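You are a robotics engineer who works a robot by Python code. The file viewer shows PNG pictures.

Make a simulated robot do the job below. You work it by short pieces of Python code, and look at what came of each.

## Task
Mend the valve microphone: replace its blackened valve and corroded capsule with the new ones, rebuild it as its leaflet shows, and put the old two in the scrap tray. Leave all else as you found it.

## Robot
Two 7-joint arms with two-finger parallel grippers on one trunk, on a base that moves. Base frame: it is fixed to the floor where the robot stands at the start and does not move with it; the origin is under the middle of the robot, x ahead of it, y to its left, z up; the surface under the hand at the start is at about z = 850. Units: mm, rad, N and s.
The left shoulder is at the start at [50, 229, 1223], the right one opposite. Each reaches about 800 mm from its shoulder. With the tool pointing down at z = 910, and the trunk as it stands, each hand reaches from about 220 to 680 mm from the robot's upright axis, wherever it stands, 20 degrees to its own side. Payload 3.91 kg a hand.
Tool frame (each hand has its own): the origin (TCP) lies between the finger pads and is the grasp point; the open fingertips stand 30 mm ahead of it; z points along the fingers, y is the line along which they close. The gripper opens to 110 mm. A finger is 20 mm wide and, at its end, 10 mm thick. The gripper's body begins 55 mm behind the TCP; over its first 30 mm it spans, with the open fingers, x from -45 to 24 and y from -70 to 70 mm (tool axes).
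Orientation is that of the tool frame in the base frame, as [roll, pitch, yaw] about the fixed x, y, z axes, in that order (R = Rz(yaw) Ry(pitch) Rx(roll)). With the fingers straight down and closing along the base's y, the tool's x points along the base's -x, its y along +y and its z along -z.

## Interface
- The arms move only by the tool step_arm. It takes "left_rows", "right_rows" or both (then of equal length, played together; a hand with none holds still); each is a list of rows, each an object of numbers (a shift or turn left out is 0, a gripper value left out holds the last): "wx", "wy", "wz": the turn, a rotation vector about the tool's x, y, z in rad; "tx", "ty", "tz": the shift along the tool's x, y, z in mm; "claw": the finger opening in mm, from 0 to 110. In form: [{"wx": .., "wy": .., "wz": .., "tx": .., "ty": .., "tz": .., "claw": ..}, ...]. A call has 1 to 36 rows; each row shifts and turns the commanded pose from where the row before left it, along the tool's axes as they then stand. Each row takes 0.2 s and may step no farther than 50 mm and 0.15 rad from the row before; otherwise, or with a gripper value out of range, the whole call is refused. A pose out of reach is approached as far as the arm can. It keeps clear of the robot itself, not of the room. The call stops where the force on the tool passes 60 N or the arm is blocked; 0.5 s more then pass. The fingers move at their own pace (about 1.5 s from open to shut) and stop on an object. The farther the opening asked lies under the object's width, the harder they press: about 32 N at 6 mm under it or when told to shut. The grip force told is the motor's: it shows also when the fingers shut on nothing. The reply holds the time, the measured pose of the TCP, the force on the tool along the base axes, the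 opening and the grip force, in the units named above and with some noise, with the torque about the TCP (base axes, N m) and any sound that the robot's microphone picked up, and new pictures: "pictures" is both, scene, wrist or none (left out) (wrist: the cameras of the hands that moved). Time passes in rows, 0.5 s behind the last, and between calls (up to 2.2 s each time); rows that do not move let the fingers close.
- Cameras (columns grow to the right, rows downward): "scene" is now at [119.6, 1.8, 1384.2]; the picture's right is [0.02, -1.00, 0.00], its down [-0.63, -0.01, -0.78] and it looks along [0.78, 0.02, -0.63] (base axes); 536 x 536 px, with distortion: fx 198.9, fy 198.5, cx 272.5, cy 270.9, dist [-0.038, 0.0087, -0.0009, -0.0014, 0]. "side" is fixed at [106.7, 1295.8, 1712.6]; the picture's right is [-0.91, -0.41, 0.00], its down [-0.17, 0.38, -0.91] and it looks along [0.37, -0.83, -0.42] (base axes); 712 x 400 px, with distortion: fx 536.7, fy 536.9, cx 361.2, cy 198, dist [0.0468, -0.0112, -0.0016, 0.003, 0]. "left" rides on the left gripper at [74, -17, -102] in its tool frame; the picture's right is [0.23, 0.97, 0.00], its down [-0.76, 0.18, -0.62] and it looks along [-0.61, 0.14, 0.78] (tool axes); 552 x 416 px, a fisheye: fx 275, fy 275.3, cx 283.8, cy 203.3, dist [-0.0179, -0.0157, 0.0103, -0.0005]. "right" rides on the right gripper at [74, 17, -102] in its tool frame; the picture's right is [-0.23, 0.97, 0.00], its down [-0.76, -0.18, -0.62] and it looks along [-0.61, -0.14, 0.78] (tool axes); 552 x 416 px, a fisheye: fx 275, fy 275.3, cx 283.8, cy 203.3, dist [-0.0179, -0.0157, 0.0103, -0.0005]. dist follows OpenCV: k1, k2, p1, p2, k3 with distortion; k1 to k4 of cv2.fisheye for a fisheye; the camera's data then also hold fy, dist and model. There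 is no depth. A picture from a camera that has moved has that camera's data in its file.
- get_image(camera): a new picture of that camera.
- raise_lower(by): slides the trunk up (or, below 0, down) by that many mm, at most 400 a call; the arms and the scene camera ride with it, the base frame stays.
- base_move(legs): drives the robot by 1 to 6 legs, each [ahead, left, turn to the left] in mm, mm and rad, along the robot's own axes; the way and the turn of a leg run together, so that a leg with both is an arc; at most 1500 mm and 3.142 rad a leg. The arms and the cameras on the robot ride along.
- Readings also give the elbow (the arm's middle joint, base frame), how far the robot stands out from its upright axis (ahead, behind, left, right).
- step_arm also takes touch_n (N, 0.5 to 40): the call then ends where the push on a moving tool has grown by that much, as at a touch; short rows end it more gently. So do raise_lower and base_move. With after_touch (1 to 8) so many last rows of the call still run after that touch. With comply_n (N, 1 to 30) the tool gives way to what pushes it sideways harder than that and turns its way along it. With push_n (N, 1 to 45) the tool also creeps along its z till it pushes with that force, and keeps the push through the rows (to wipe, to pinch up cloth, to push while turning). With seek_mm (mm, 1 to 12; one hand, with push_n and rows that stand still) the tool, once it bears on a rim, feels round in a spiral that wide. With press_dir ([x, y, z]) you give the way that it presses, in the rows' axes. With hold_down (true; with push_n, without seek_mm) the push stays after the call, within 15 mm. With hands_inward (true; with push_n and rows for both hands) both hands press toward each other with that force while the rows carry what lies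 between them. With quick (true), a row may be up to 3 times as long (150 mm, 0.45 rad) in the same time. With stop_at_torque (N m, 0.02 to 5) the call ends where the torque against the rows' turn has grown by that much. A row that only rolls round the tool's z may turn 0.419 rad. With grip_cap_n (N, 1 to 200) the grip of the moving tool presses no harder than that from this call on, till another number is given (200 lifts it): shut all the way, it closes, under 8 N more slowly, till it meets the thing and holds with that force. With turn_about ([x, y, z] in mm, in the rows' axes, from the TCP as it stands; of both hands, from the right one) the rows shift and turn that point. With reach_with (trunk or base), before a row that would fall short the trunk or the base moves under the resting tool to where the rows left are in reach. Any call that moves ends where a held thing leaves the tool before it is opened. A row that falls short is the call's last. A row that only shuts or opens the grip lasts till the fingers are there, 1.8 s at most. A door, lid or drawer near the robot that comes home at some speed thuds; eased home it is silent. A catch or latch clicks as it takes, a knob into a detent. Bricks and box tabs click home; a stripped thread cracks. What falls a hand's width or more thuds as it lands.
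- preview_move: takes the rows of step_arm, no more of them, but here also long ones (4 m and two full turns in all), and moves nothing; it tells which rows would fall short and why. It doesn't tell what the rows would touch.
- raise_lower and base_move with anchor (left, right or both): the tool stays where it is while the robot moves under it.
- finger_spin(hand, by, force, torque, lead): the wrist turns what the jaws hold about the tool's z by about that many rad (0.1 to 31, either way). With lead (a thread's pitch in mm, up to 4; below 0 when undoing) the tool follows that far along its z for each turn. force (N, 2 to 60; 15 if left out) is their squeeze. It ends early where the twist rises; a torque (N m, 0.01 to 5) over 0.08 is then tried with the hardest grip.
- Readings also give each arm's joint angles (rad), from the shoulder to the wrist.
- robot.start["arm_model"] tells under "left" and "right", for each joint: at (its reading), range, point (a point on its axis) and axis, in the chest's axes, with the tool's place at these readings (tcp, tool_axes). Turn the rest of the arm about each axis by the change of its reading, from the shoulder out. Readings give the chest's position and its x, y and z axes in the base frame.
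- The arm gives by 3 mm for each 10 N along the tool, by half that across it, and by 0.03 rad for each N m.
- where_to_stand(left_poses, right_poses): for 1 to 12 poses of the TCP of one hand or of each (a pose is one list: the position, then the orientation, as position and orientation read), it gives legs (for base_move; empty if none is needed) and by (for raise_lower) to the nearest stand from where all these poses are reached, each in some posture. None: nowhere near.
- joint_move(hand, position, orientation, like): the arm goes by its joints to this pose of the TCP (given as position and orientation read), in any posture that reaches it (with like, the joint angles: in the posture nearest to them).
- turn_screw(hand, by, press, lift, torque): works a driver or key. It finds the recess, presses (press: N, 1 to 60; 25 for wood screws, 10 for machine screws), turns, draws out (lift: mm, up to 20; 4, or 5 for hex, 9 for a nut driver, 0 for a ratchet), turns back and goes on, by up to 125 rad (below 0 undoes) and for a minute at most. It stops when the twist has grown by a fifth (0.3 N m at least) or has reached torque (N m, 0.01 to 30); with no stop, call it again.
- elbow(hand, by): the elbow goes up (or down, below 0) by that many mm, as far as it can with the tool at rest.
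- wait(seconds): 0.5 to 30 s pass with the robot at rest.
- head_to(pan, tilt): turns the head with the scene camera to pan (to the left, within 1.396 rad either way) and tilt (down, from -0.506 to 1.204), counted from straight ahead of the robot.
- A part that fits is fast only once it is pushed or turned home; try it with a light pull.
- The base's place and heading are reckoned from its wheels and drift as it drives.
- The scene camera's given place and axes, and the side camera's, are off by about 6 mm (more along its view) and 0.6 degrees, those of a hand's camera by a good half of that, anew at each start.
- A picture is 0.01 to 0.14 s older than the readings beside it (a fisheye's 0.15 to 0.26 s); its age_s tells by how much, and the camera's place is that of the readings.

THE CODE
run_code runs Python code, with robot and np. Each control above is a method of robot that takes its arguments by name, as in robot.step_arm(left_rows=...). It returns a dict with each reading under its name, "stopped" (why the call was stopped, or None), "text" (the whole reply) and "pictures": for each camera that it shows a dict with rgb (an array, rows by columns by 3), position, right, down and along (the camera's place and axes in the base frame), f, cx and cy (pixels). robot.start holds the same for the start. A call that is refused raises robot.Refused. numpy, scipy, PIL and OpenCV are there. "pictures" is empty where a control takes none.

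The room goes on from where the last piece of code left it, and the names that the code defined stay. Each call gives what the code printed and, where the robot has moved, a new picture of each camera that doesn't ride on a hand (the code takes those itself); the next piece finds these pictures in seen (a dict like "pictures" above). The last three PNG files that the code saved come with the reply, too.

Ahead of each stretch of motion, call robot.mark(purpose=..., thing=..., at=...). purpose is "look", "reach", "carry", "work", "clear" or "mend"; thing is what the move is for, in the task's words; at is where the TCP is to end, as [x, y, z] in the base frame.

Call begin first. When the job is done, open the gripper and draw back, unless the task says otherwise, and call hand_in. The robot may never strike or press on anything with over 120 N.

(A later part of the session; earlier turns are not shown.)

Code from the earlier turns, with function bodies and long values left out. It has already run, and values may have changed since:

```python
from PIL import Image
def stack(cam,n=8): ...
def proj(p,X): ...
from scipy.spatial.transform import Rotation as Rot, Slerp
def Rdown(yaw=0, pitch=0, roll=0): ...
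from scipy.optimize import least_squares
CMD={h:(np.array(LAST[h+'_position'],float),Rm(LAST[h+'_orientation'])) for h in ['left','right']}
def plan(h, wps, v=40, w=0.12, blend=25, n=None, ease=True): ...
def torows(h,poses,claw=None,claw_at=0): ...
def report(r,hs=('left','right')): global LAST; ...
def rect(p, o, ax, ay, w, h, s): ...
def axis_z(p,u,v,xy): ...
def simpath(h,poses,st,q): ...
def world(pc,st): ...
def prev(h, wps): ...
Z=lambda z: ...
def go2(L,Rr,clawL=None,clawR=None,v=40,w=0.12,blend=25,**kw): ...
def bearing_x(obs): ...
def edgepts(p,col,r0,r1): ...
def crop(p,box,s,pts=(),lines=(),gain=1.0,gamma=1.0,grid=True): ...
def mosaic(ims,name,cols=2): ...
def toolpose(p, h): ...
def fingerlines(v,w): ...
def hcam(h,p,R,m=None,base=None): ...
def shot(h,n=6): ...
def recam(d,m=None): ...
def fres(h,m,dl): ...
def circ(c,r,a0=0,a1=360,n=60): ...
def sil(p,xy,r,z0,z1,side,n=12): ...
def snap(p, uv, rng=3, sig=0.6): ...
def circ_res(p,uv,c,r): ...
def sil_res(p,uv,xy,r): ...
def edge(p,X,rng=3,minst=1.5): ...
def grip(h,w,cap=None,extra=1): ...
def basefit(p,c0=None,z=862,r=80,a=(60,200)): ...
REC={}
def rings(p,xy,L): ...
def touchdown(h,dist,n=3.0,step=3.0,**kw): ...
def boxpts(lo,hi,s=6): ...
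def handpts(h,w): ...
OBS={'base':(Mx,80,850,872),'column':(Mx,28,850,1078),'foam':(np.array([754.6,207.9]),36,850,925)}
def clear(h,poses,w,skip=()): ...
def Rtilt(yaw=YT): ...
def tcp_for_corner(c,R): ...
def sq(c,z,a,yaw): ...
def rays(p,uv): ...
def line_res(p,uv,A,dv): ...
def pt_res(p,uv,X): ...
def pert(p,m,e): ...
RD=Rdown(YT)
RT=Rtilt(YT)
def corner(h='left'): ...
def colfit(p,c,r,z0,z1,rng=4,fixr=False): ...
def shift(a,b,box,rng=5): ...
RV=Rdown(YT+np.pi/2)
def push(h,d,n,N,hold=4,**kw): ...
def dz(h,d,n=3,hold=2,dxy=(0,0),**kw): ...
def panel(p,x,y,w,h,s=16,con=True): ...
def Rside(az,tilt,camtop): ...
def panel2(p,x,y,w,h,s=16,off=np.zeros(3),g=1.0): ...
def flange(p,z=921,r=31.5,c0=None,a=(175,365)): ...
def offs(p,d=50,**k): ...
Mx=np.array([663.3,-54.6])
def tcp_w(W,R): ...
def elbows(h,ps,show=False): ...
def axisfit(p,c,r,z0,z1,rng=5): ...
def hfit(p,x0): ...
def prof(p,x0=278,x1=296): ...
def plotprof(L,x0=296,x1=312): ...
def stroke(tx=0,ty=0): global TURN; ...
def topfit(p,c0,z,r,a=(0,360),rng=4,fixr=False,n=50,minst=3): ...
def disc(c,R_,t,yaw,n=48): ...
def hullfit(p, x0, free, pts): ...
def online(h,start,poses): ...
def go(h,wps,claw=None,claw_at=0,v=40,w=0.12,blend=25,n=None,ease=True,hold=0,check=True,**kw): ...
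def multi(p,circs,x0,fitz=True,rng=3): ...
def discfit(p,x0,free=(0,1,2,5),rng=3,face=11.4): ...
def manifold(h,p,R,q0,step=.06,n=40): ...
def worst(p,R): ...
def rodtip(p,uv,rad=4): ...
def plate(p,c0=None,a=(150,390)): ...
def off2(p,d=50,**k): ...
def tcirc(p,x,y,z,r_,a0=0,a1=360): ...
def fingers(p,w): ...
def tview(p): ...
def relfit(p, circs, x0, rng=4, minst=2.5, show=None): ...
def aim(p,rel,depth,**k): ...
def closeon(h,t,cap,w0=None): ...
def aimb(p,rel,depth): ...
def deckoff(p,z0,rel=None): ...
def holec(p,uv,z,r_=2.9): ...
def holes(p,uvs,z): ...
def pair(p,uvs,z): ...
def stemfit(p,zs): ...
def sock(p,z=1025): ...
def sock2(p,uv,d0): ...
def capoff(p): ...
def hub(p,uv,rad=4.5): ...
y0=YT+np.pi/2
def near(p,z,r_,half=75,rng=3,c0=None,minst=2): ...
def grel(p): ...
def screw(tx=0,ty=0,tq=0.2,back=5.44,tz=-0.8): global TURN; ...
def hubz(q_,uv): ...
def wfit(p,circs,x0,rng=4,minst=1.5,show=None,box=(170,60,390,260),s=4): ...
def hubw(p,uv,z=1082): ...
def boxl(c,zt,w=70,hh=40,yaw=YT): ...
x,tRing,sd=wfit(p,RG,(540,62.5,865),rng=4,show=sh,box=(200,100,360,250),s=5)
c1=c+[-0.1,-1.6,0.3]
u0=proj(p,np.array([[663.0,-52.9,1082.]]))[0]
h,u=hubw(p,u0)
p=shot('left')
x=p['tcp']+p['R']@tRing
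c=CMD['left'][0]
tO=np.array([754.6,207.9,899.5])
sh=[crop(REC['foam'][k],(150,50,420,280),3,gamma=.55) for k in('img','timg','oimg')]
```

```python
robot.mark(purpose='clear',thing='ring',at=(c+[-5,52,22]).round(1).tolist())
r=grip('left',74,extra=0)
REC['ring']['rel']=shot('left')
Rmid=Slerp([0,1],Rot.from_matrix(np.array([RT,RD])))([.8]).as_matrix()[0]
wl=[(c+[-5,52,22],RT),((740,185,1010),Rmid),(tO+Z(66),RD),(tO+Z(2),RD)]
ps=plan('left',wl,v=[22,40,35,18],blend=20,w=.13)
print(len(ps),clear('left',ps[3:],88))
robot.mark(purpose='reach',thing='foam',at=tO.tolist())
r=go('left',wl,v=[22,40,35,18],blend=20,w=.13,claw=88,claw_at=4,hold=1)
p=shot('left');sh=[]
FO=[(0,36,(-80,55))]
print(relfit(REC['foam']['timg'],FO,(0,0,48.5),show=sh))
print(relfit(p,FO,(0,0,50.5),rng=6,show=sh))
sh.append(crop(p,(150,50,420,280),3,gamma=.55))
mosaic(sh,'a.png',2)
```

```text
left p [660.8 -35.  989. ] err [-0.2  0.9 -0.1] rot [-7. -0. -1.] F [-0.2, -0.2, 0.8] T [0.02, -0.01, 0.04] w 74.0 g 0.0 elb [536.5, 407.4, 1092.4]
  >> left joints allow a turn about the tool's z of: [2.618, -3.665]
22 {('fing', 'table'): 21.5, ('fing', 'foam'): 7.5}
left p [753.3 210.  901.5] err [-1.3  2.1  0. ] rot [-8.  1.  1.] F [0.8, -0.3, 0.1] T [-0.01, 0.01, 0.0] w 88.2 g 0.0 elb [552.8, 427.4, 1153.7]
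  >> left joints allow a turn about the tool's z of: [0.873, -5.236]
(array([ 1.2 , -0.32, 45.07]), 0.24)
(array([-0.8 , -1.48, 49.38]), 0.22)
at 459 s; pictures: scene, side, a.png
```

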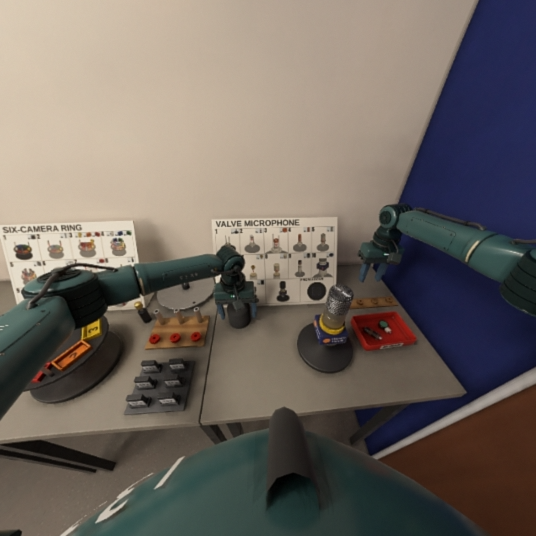

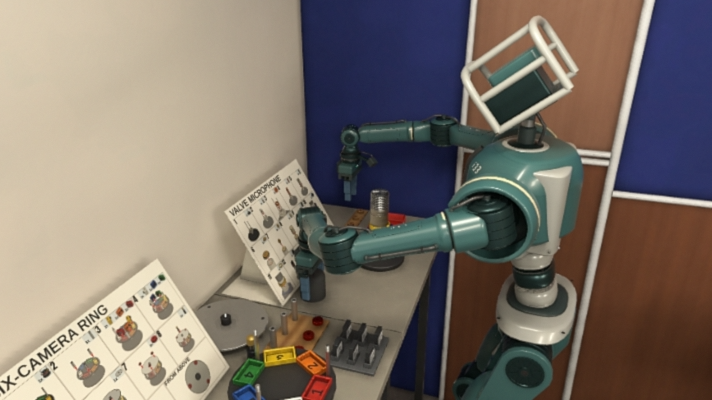

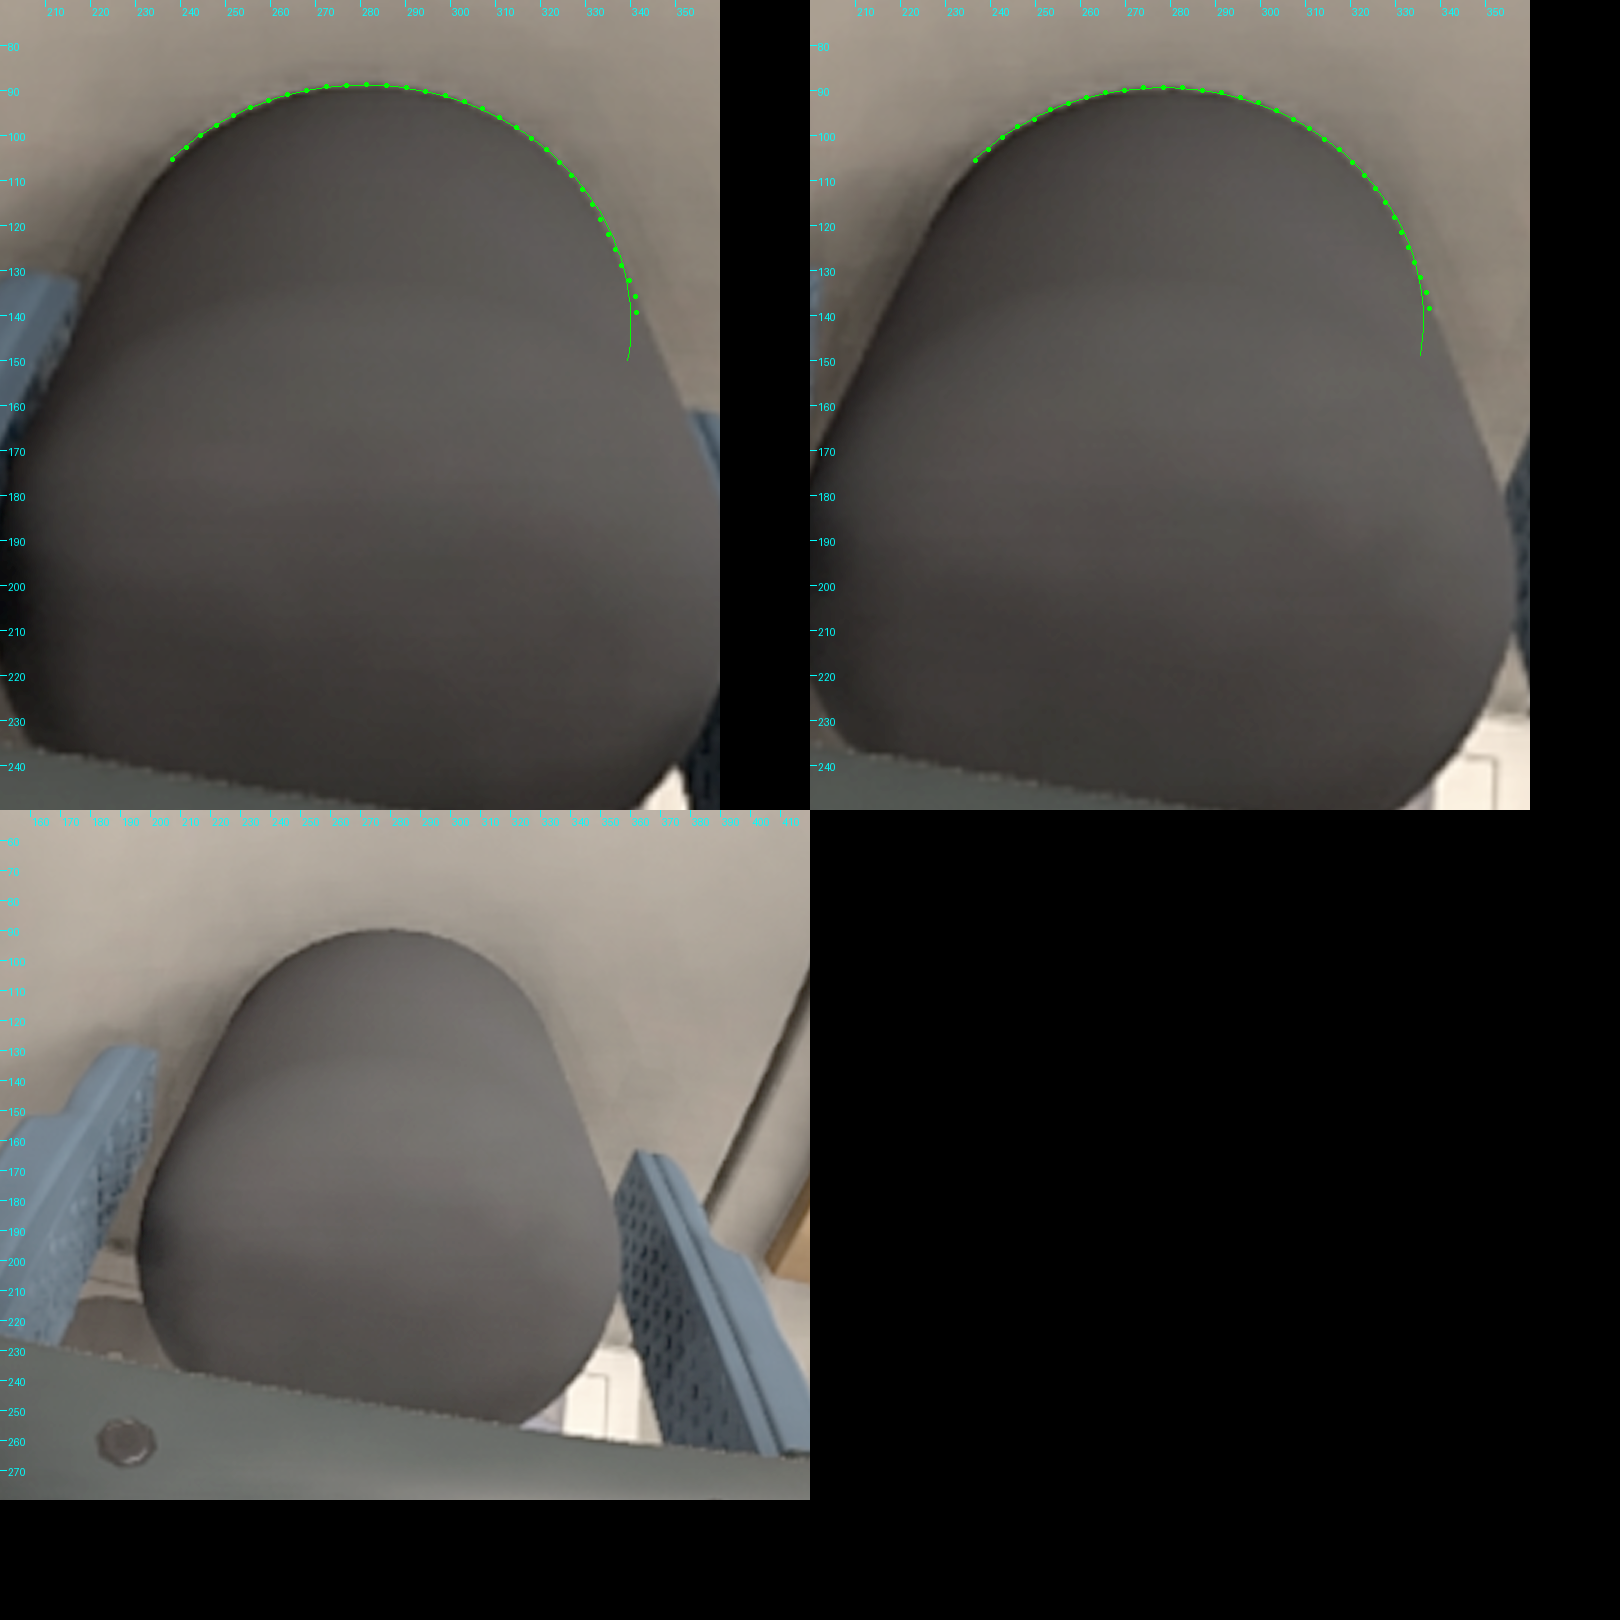

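```python
def foamfit(p,x0=(0,0,48.5),r=36,show=None,rng=4):
    q=tview(p);x=np.array([x0[0],-x0[1],-x0[2]],float)
    for it in range(4):
        g=rng if it==0 else (2 if it==1 else 1.3)
        e=edge(q,circ(x,r,-42,66,40),g,1.5)
        a=edge(q,sil(q,x,r,x[2]+3,x[2]+28,1),g,1.5);b=edge(q,sil(q,x,r,x[2]+3,x[2]+28,-1),g,1.5)
        f=lambda y:np.concatenate([circ_res(q,e,y,r),sil_res(q,a,y[:2],r),sil_res(q,b,y[:2],r)])
        s=least_squares(f,x,loss='soft_l1',f_scale=.3);x=s.x
    if show is not None: show.append(crop(p,(190,70,370,200),4.5,gamma=.6,pts=np.concatenate([e,a,b]),lines=[proj(q,circ(x,r,-42,66))]))
    return np.array([x[0],-x[1],-x[2]]).round(2),round(float(np.std(s.fun)),2)
sh=[]
for k in('img','timg','oimg'): print(k,foamfit(REC['foam'][k],show=sh))
print('now',foamfit(p,(-.8,-1.5,50),show=sh))
mosaic(sh,'a.png',2)
```

```text
img (array([ 0.61, -0.19, 47.66]), 0.2)
timg (array([ 0.7 , -0.23, 47.32]), 0.11)
oimg (array([ 0.01, -0.41, 47.22]), 0.08)
now (array([-1.27, -1.42, 51.37]), 0.09)
at 459 s; pictures: a.png
```

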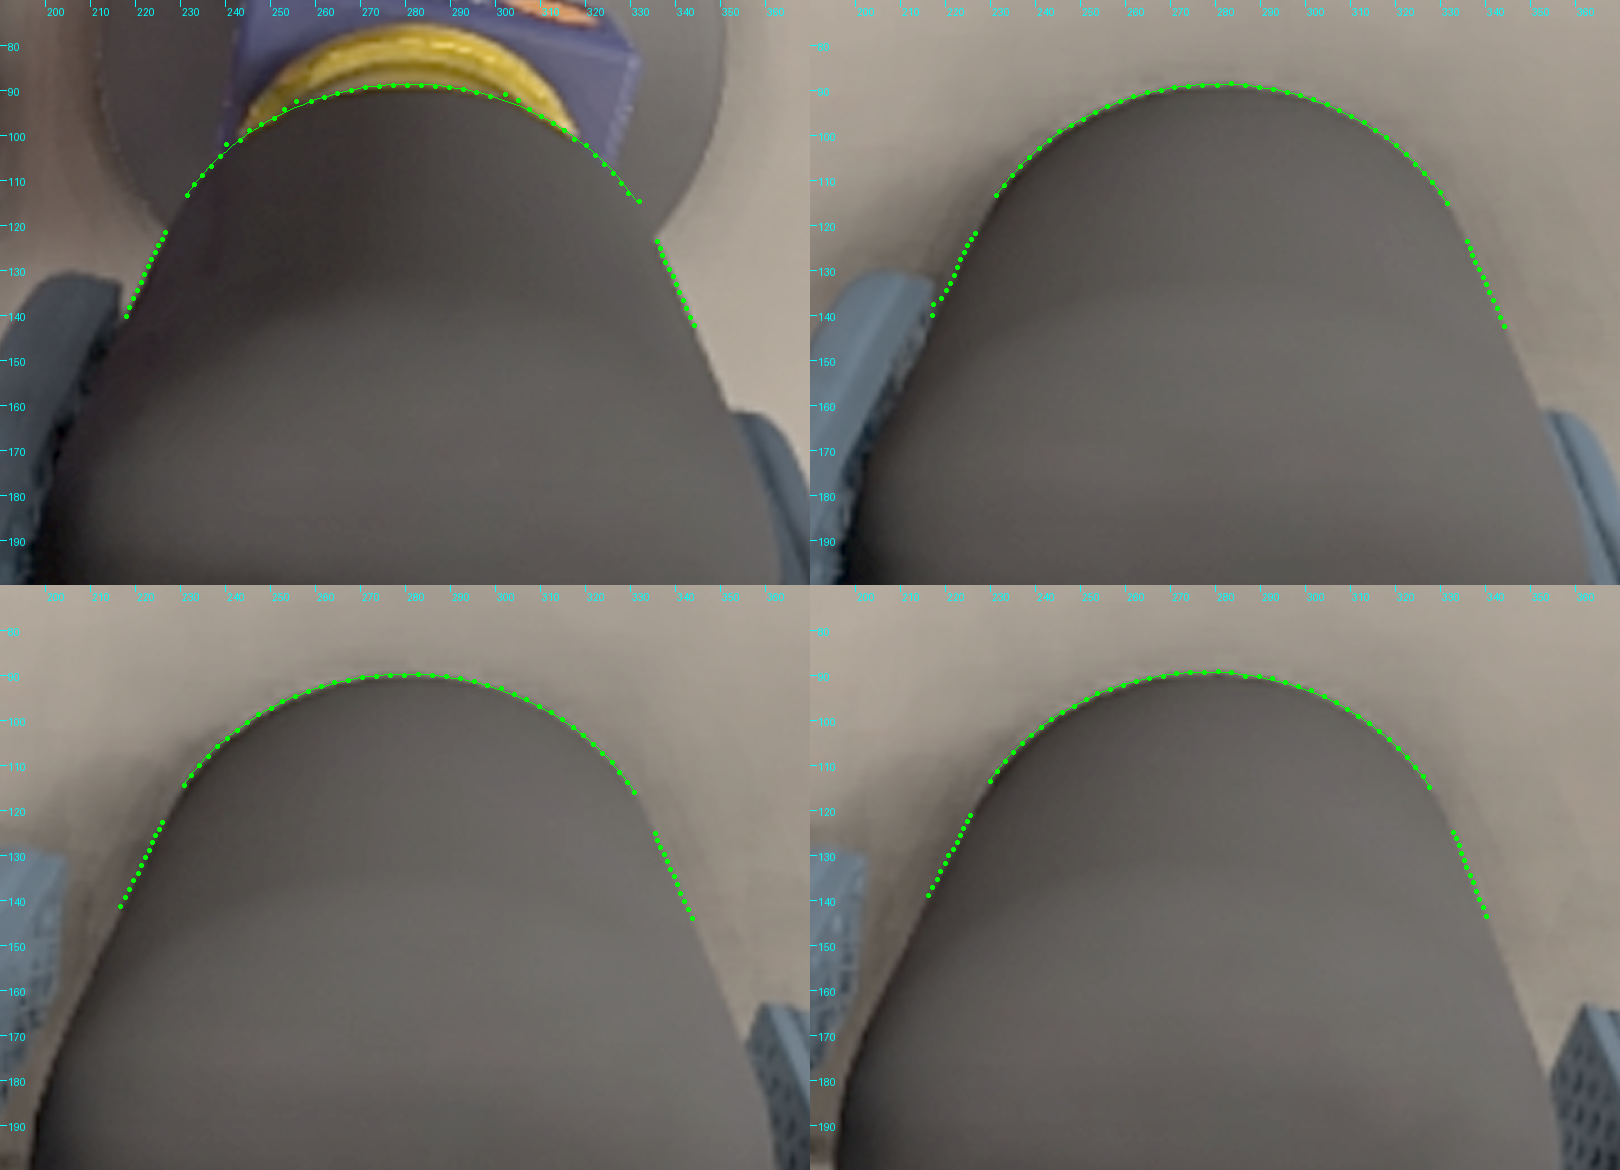

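```python
r=closeon('left',(-1.3,-1.0,3.0),15)
p=shot('left');REC['foam']['img2']=p;sh=[]
tFo,sd=foamfit(p,(0,0,48),show=sh);print(tFo,sd)
c=CMD['left'][0]
aO=np.array([663.0,-54.0,1082+tFo[2]+6])-(RD@tFo)*[1,1,0];print(aO)
wl=[(c+Z(60),RD),((715,120,1152),RD),(aO+Z(15),RD),(aO,RD)]
ps=plan('left',wl,v=[30,45,35,12],blend=25)
print(len(ps));print(np.array([q[0] for q in ps]).round(1));print(clear('left',ps,72,skip=('foam',)))
print(robot.preview_move(left_rows=torows('left',ps,None,0))['text'])
```

```text
left p [754.2 208.6 897.1] err [-1.79  1.57 -1.4 ] rot [-8.  1.  1.] F [0.6, 0.1, 0.3] T [0.02, -0.01, 0.04] w 71.8 g 15.6 elb [552.1, 425.3, 1155.0]
  >> left joints allow a turn about the tool's z of: [0.873, -5.236]
[-0.57 -0.04 46.32] 0.13
[ 662.43  -54.02 1134.32]
16
[[ 756.   207.   907. ]
 [ 756.   207.   926.9]
 [ 754.7  204.3  958.9]
 [ 748.8  191.8  992.3]
 [ 740.8  174.7 1030.4]
 [ 732.7  157.5 1068.5]
 [ 724.6  140.4 1106.7]
 [ 716.7  122.9 1140.9]
 [ 707.2   94.3 1151.6]
 [ 697.7   62.6 1151.1]
 [ 688.1   30.9 1150.6]
 [ 678.5   -0.8 1150.1]
 [ 668.9  -32.6 1149.6]
 [ 662.8  -52.6 1145. ]
 [ 662.4  -54.  1137.7]
 [ 662.4  -54.  1134.3]]
{('fing', 'column'): 23.8}
every row is in reach
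at 461 s; pictures: scene, side
```

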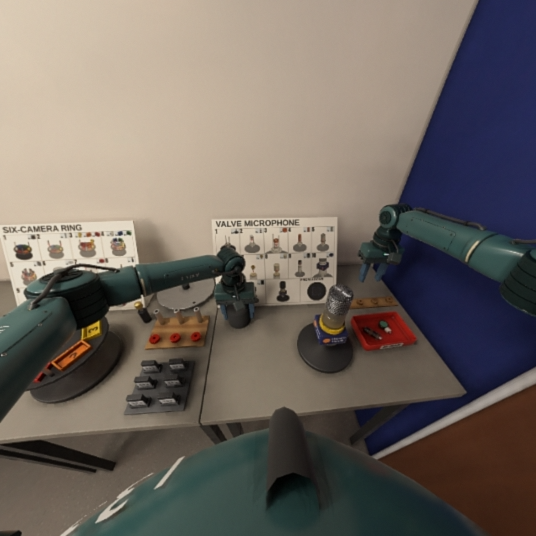

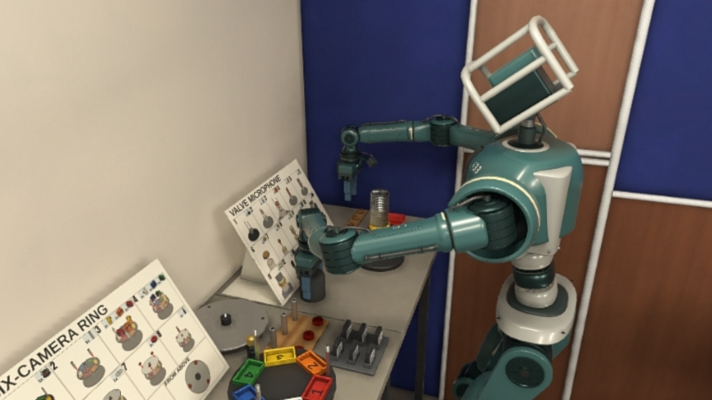

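```python
aO=np.array([662.8,-53.5,1134.3]);wl=[(c+Z(60),RD),((715,120,1152),RD),(aO+Z(15),RD),(aO,RD)]
robot.mark(purpose='carry',thing='foam',at=[662.8,-54,1068])
r=go('left',wl,v=[30,45,35,12],blend=25,hold=1)
p=shot('left');sh=[]
print(foamfit(p,tFo,rng=2))
fb=p['tcp']+p['R']@tFo;print('foam bottom',fb)
sh.append(crop(p,(190,20,370,160),5,gamma=.6))
sh.append(crop(p,(190,20,370,160),5,gamma=.6,lines=[proj(p,circ((*Mx,z),r_,90,270)) for z,r_ in((977,31.3),(963,31.3),(862,80),(1026,27))]))
mosaic(sh,'a.png',2)
```

```text
left p [ 663.7  -51.3 1136.1] err [0.9 2.2 1.8] rot [-8.  1.  1.] F [-0.2, -0.5, -0.1] T [0.02, 0.03, -0.01] w 71.8 g 15.6 elb [567.1, 229.7, 1278.4]
  >> left joints allow a turn about the tool's z of: [1.222, -4.712]
(array([-0.81,  0.07, 47.59]), 0.2)
foam bottom [ 664.21  -51.64 1089.78]
at 464 s; pictures: scene, side, a.png
```

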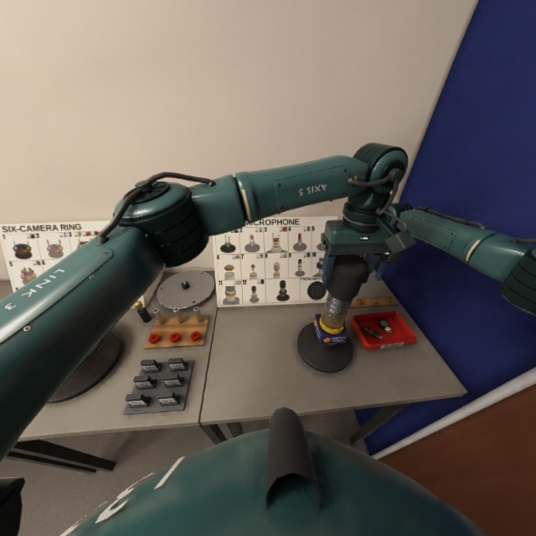

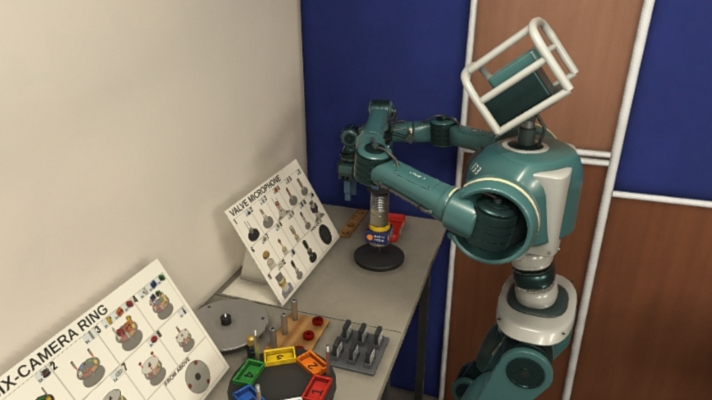

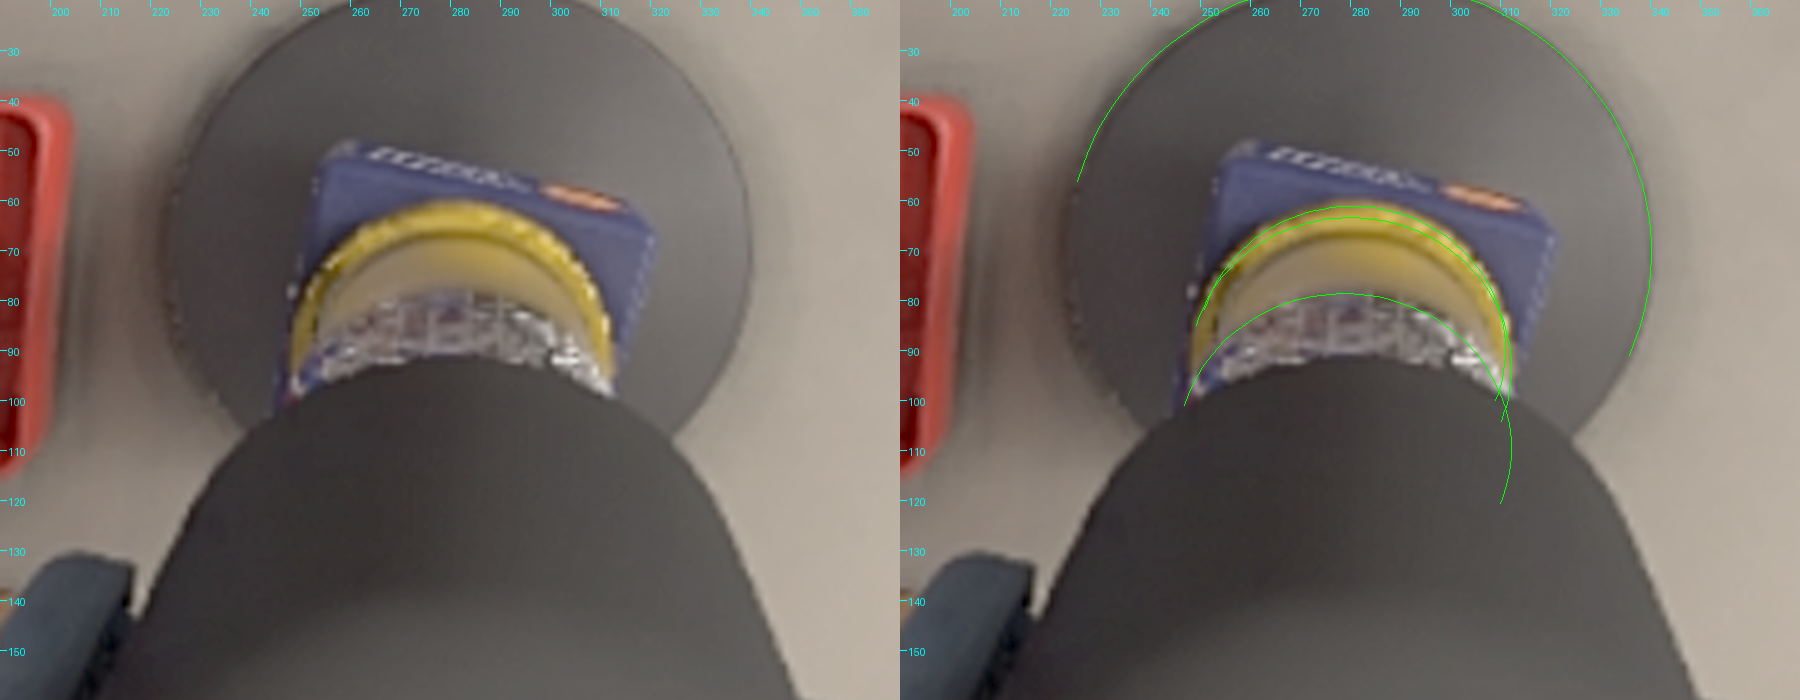

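```python
def axisF(p,show=None):
    out={}
    d=p['position'][:2]-np.array(Mx);a=np.degrees(np.arctan2(d[1],d[0]))
    L=[];E=[]
    for nm,z,r_,half,rng in(('base',856,80,110,3),('ringO',963,31.3,65,2),('ringI',977,27.4,55,1.5)):
        x,sd,e=topfit(p,(663.3,-53.5),z,r_,a=(a-half,a+half),rng=rng,fixr=True,n=36,minst=2);out[nm]=(x[:2].round(2),sd);E.append(e);L.append(proj(p,circ((*x[:2],z),r_,a-half,a+half)))
    if show is not None: show.append(crop(p,(200,0,360,130),5.5,gamma=.6,pts=np.concatenate(E),lines=L))
    return out
sh=[]
print(axisF(p,sh),fb)
q=REC['foam']['img'];print(axisF(q,sh),q['tcp']+q['R']@[.65,-.2,47.5])
s=stack('scene',10);d=stack('side',10)
for nm,cam in(('scene',s),('side',d)):
    print(nm,'col',colfit(cam,Mx,27,985,1015,rng=3),'grille',colfit(cam,Mx,27,1030,1060,rng=3),'foam',colfit(cam,Mx,36,1092,1104,rng=3))
sh.append(crop(s,(310,245,385,350),7,gamma=.6,lines=[proj(s,sil(s,Mx,27,985,1068,k)) for k in(1,-1)]+[proj(s,sil(s,Mx,36,1089,1140,k)) for k in(1,-1)]))
sh.append(crop(d,(345,160,415,250),8,gamma=.6,lines=[proj(d,sil(d,Mx,27,985,1068,k)) for k in(1,-1)]+[proj(d,sil(d,Mx,36,1089,1140,k)) for k in(1,-1)]))
mosaic(sh,'a.png',2)
```

```text
{'base': (array([662.35, -53.81]), 1.01), 'ringO': (array([662.58, -54.59]), 0.53), 'ringI': (array([661.29, -54.75]), 0.89)} [ 664.21  -51.64 1089.78]
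{'base': (array([662.48, -53.85]), 0.89), 'ringO': (array([662.35, -54.08]), 0.46), 'ringI': (array([661.45, -54.29]), 0.44)} [ 662.33  -53.24 1021.9 ]
scene col (np.float64(-5.1699650146002725), np.float64(1.3990488718321146), 12, 12) grille (np.float64(3.926555475128609), np.float64(2.170068346471645), 12, 12) foam (np.float64(3.5207628120266037), np.float64(-0.7545104772443807), 12, 12)
side col (np.float64(-9.039200515362523), np.float64(-6.212978758001896), 12, 12) grille (np.float64(-8.93333383636363), np.float64(-4.522556080702913), 12, 12) foam (np.float64(7.848975696129514), np.float64(-8.286457962406303), 12, 12)
at 464 s; pictures: a.png
```

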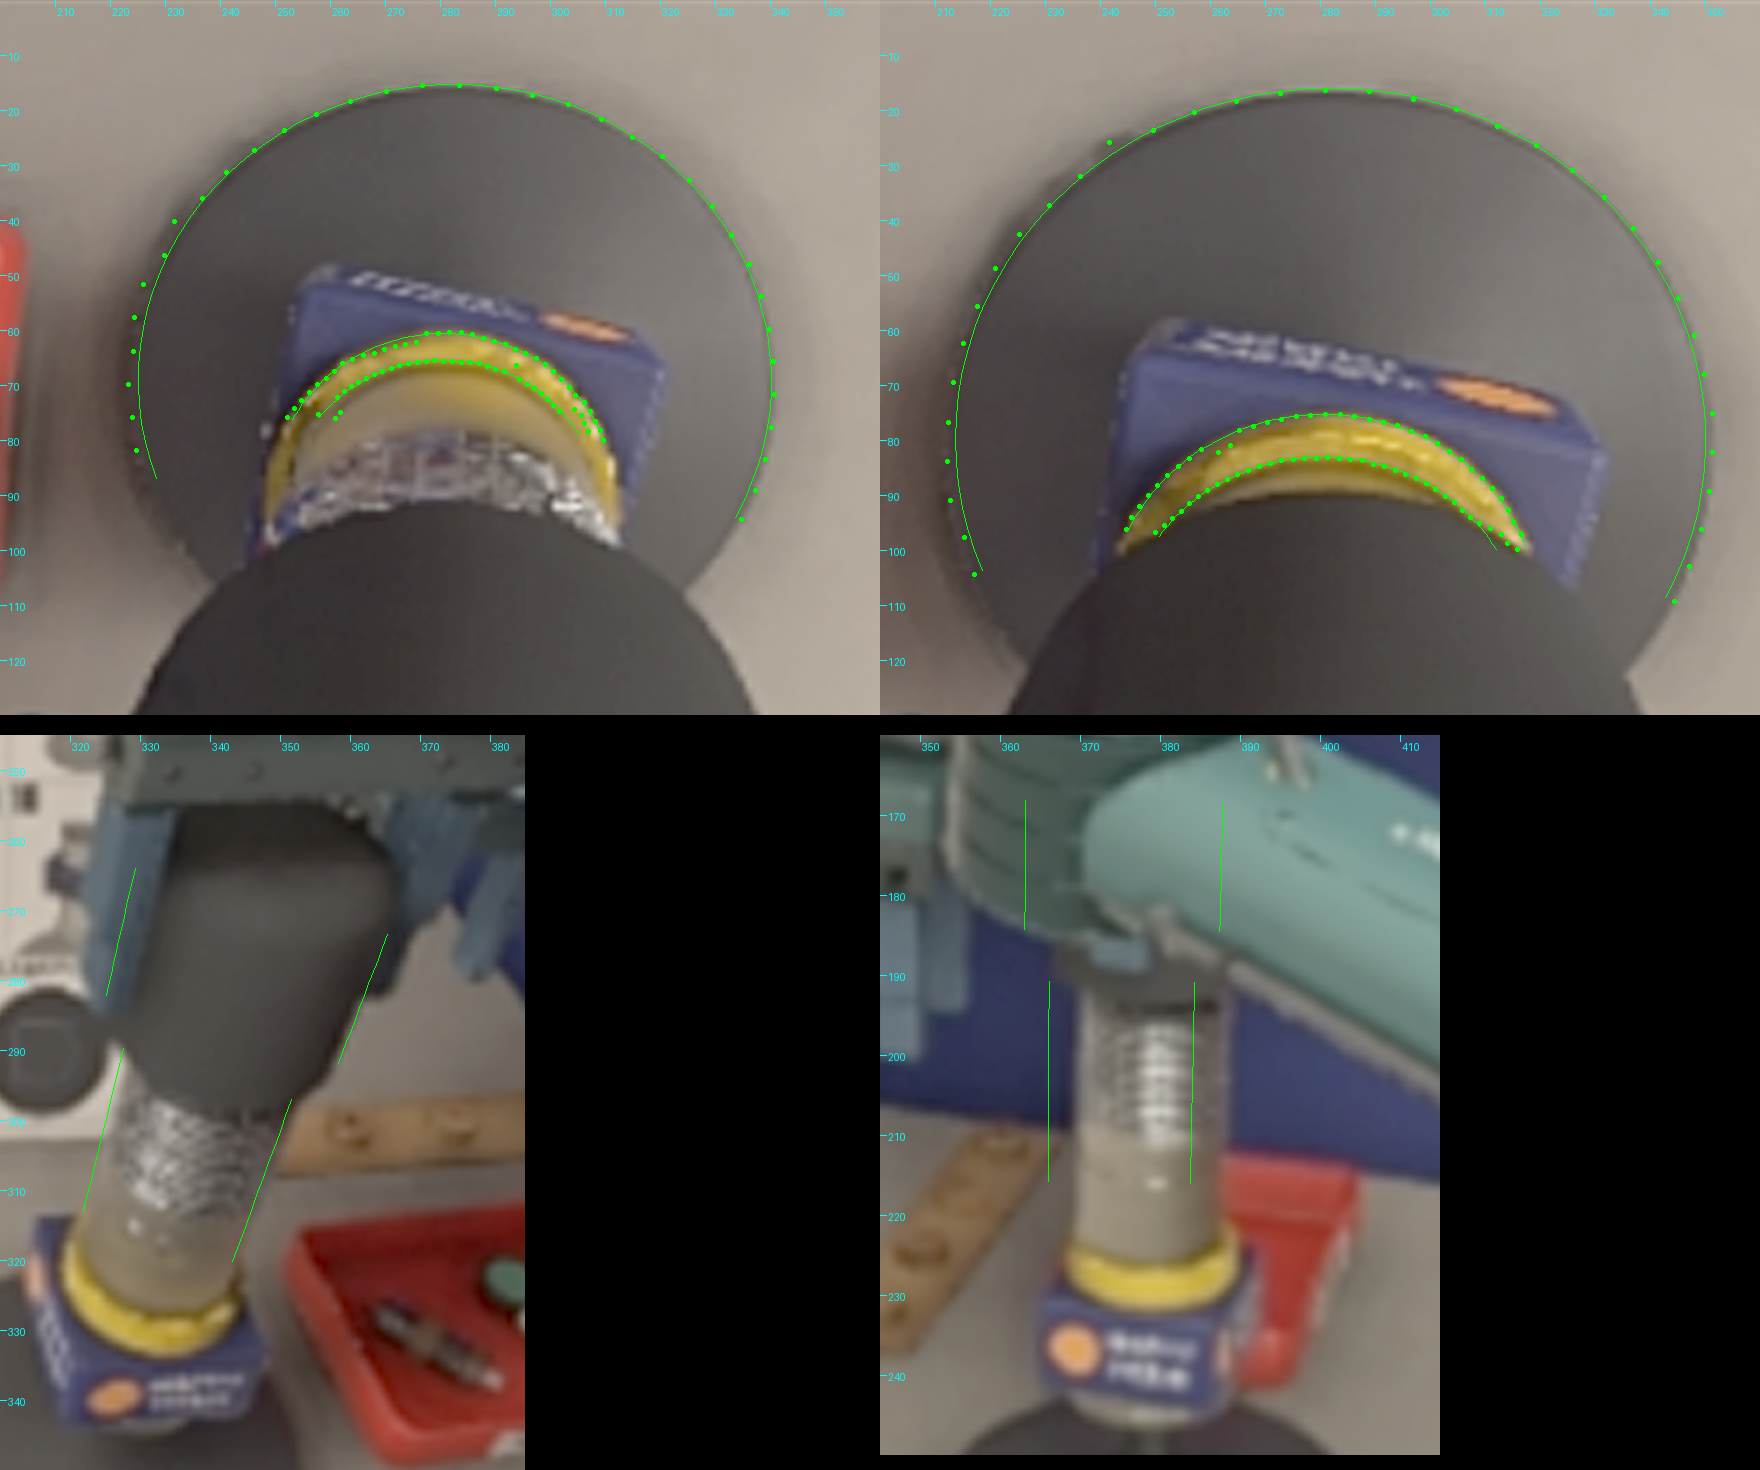

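```python
r=go('left',[((661.4,-55.3,1129),RD),((661.4,-55.3,1121),RD)],n=4,ease=False,touch_n=3,blend=2)
p=shot('left');sh=[]
tFo=np.array([-.65,0,47.0]);fb=p['tcp']+p['R']@tFo
o=axisF(p,sh);print(o,fb,{k:(fb[:2]-v[0]).round(2) for k,v in o.items()})
mosaic(sh,'a.png',1)
```

```text
left p [ 662.1  -53.5 1122.5] err [0.7 1.8 1.5] rot [-8.  3.  1.] F [-0.3, 0.9, 0.4] T [-0.05, 0.03, -0.01] w 71.8 g 15.2 elb [568.6, 228.0, 1268.6]
  >> left joints allow a turn about the tool's z of: [1.222, -4.712]
{'base': (array([661.78, -54.31]), 0.85), 'ringO': (array([661.95, -55.12]), 0.66), 'ringI': (array([660.74, -55.67]), 0.9)} [ 662.59  -53.81 1075.5 ] {'base': array([0.81, 0.5 ]), 'ringO': array([0.64, 1.31]), 'ringI': array([1.85, 1.86])}
at 465 s; pictures: scene, side, a.png
```

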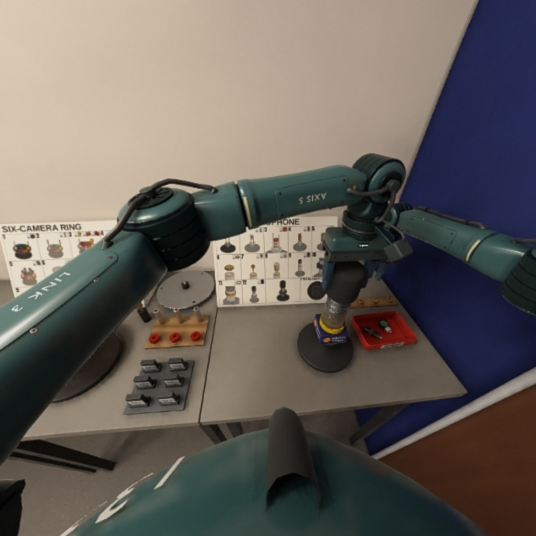

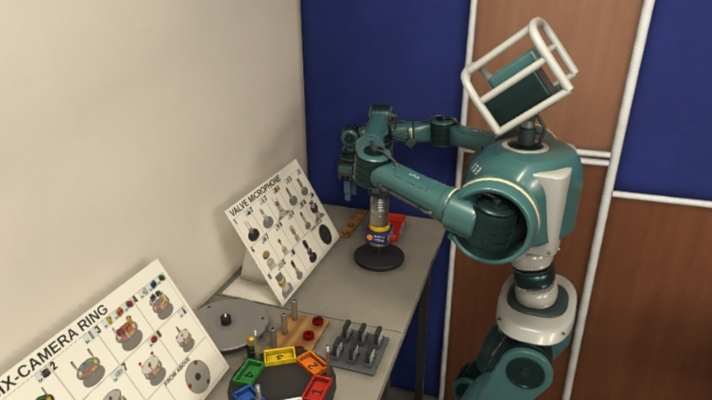

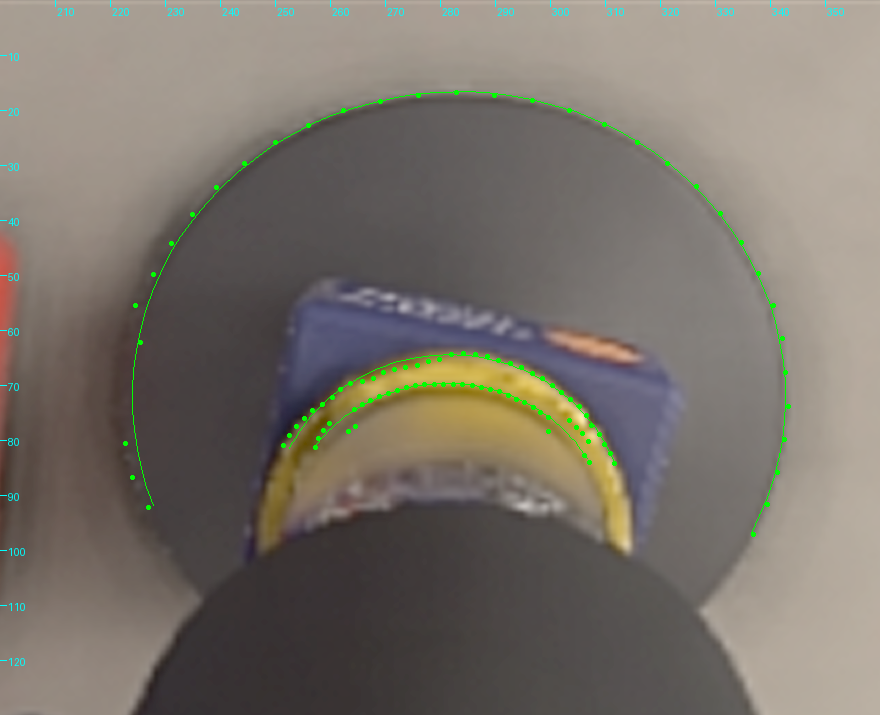

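```python
r=go('left',[((661.0,-55.7,1112),RD),((661.2,-55.5,1074),RD),((661.2,-55.5,1062),RD)],v=[3,5,2.5],ease=False,touch_n=3.5,blend=1)
p=shot('left');sh=[]
t_,sd=foamfit(p,tFo,rng=2);print(t_,sd)
fb=p['tcp']+p['R']@tFo
o=axisF(p,sh);print(o,fb,{k:(fb[:2]-v[0]).round(2) for k,v in o.items()})
axisF(REC['foam']['img'],sh)
mosaic(sh,'a.png',2)
```

```text
STOPPED: stopped in row 16 (left hand): the force on the tool changed by as much as was asked; the commanded pose now lies on the row's line, as far along as the tool got
left p [ 662.2  -54.4 1066.6] err [1.  1.1 0. ] rot [-8.  1.  1.] F [0.6, -0.9, 0.4] T [0.02, -0.01, 0.0] w 71.8 g 15.8 elb [567.1, 230.1, 1244.1]
  >> left joints allow a turn about the tool's z of: [1.222, -4.712] | stopped in row 16 (left hand): the force on the tool changed by as much as was asked; the commanded pose now lies on the row's line, as far along as the tool got
[-0.71  0.01 47.02] 0.26
{'base': (array([663.23, -53.82]), 0.73), 'ringO': (array([662.92, -54.67]), 0.53), 'ringI': (array([661.93, -55.12]), 0.4)} [ 662.79  -54.7  1019.6 ] {'base': array([-0.44, -0.88]), 'ringO': array([-0.13, -0.03]), 'ringI': array([0.86, 0.42])}
at 469 s; pictures: scene, side, a.png
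```

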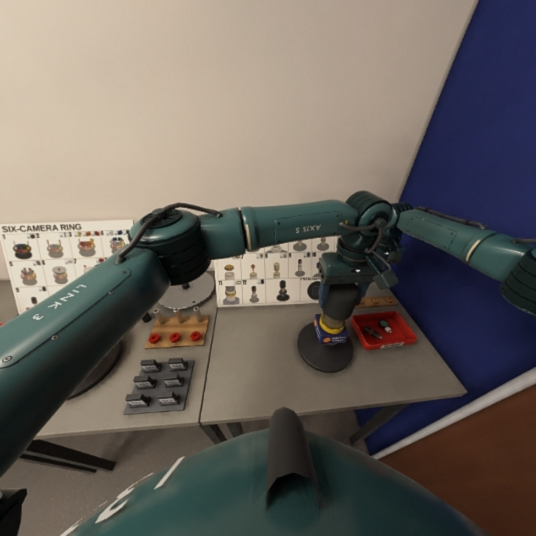

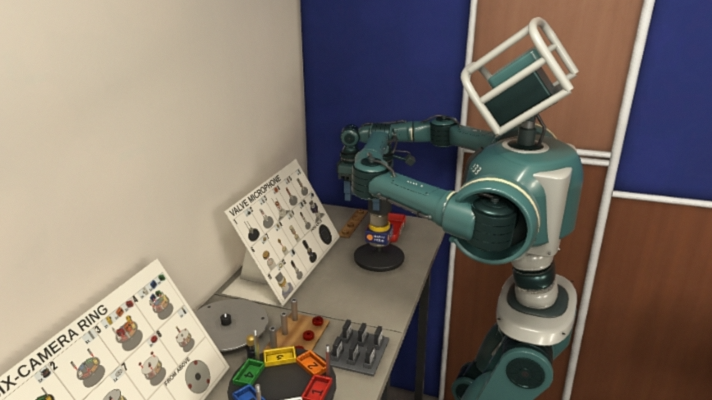

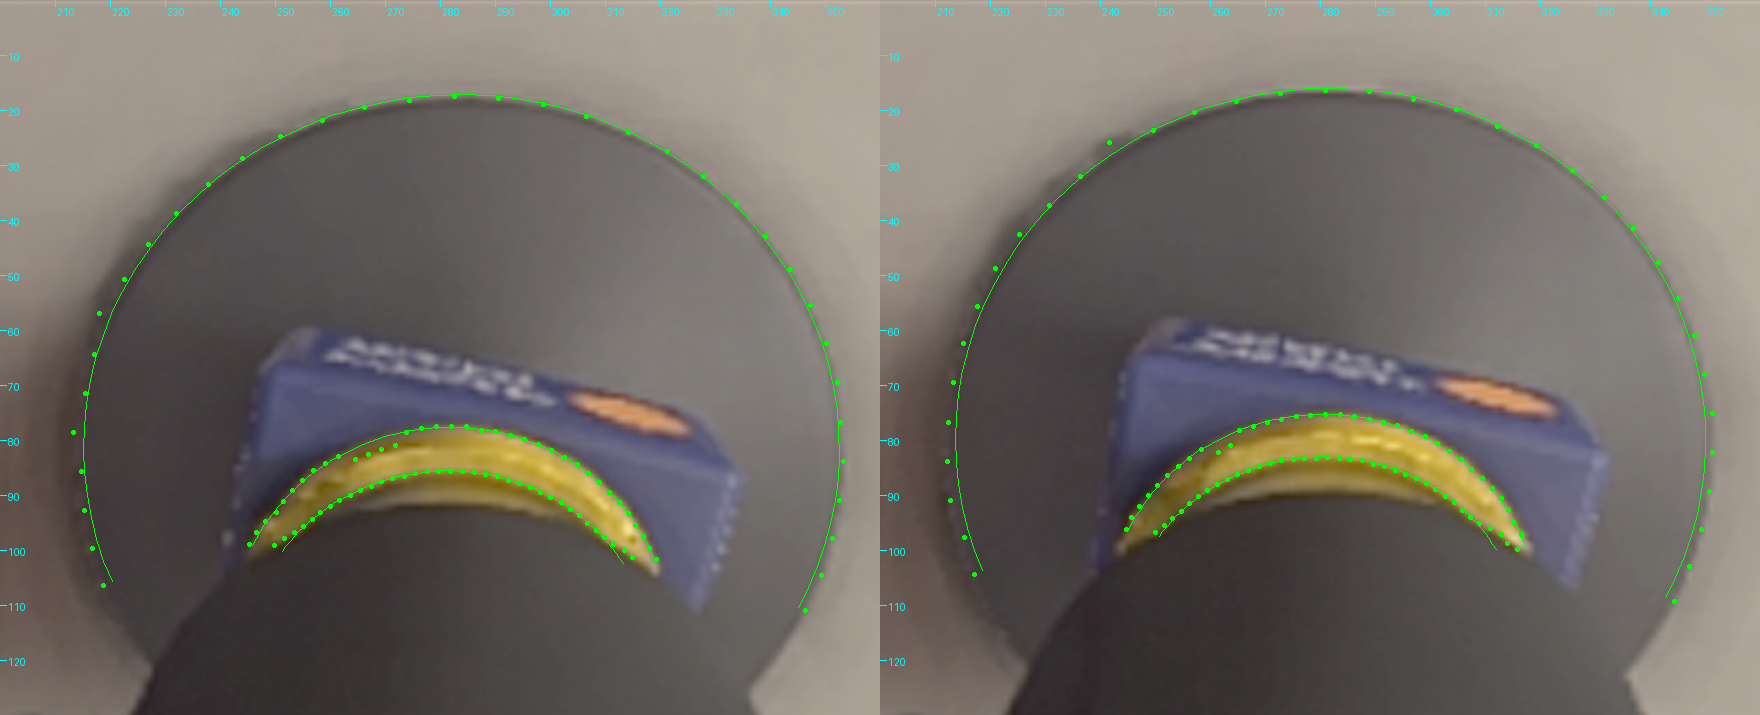

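```python
REC['foam']['done']=p
c=CMD['left'][0];endL=np.array([610,170,1130.])
wl=[(c+Z(88),RD),(endL,RD)]
ps=plan('left',wl,v=[24,40],blend=18)
print(len(ps),clear('left',ps,90,skip=('foam',)));print(np.array([q[0] for q in ps]).round(1))
robot.mark(purpose='clear',thing='foam',at=endL.tolist())
r=grip('left',90,extra=0)
REC['foam']['rel']=shot('left')
r=go('left',wl,v=[24,40],blend=18,hold=1)
s=stack('scene',8);d=stack('side',8);l=shot('left');rr=shot('right')
s0=robot.start['pictures']['scene'];d0=robot.start['pictures']['side']
mosaic([crop(d0,(230,120,470,330),3.6,gamma=.8),crop(d,(230,120,470,330),3.6,gamma=.8),crop(s,(200,205,440,415),3.6,gamma=.8),Image.fromarray(l['rgb']).resize((828,624))],'a.png',2)
mosaic([Image.fromarray(d0['rgb']),Image.fromarray(d['rgb']),Image.fromarray(s0['rgb']),Image.fromarray(s['rgb'])],'b.png',2)
```

```text
12 {('fing', 'column'): 17.3}
[[ 661.2  -55.5 1073.4]
 [ 661.2  -55.5 1089.4]
 [ 661.2  -55.5 1112.1]
 [ 661.2  -55.5 1134.9]
 [ 659.1  -46.2 1152.3]
 [ 651.7  -13.9 1150.1]
 [ 643.4   22.9 1146. ]
 [ 635.    59.7 1142. ]
 [ 626.7   96.5 1138. ]
 [ 618.3  133.2 1134. ]
 [ 612.5  159.  1131.2]
 [ 610.   170.  1130. ]]
left p [ 662.1  -54.4 1066.6] err [0.9 1.1 0. ] rot [-8.  1.  1.] F [0.4, 0.2, 0.7] T [-0.01, -0.02, -0.03] w 89.7 g 0.0 elb [567.1, 230.1, 1244.1]
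  >> left joints allow a turn about the tool's z of: [1.222, -4.712]
left p [ 609.6  173.5 1130.2] err [-0.4  3.5  0.2] rot [-9.  1.  1.] F [0.0, 0.4, 0.2] T [-0.03, -0.01, -0.03] w 89.7 g 0.1 elb [545.7, 462.5, 1257.5]
  >> left joints allow a turn about the tool's z of: [1.396, -4.712]
at 472 s; pictures: scene, side, a.png, b.png
```

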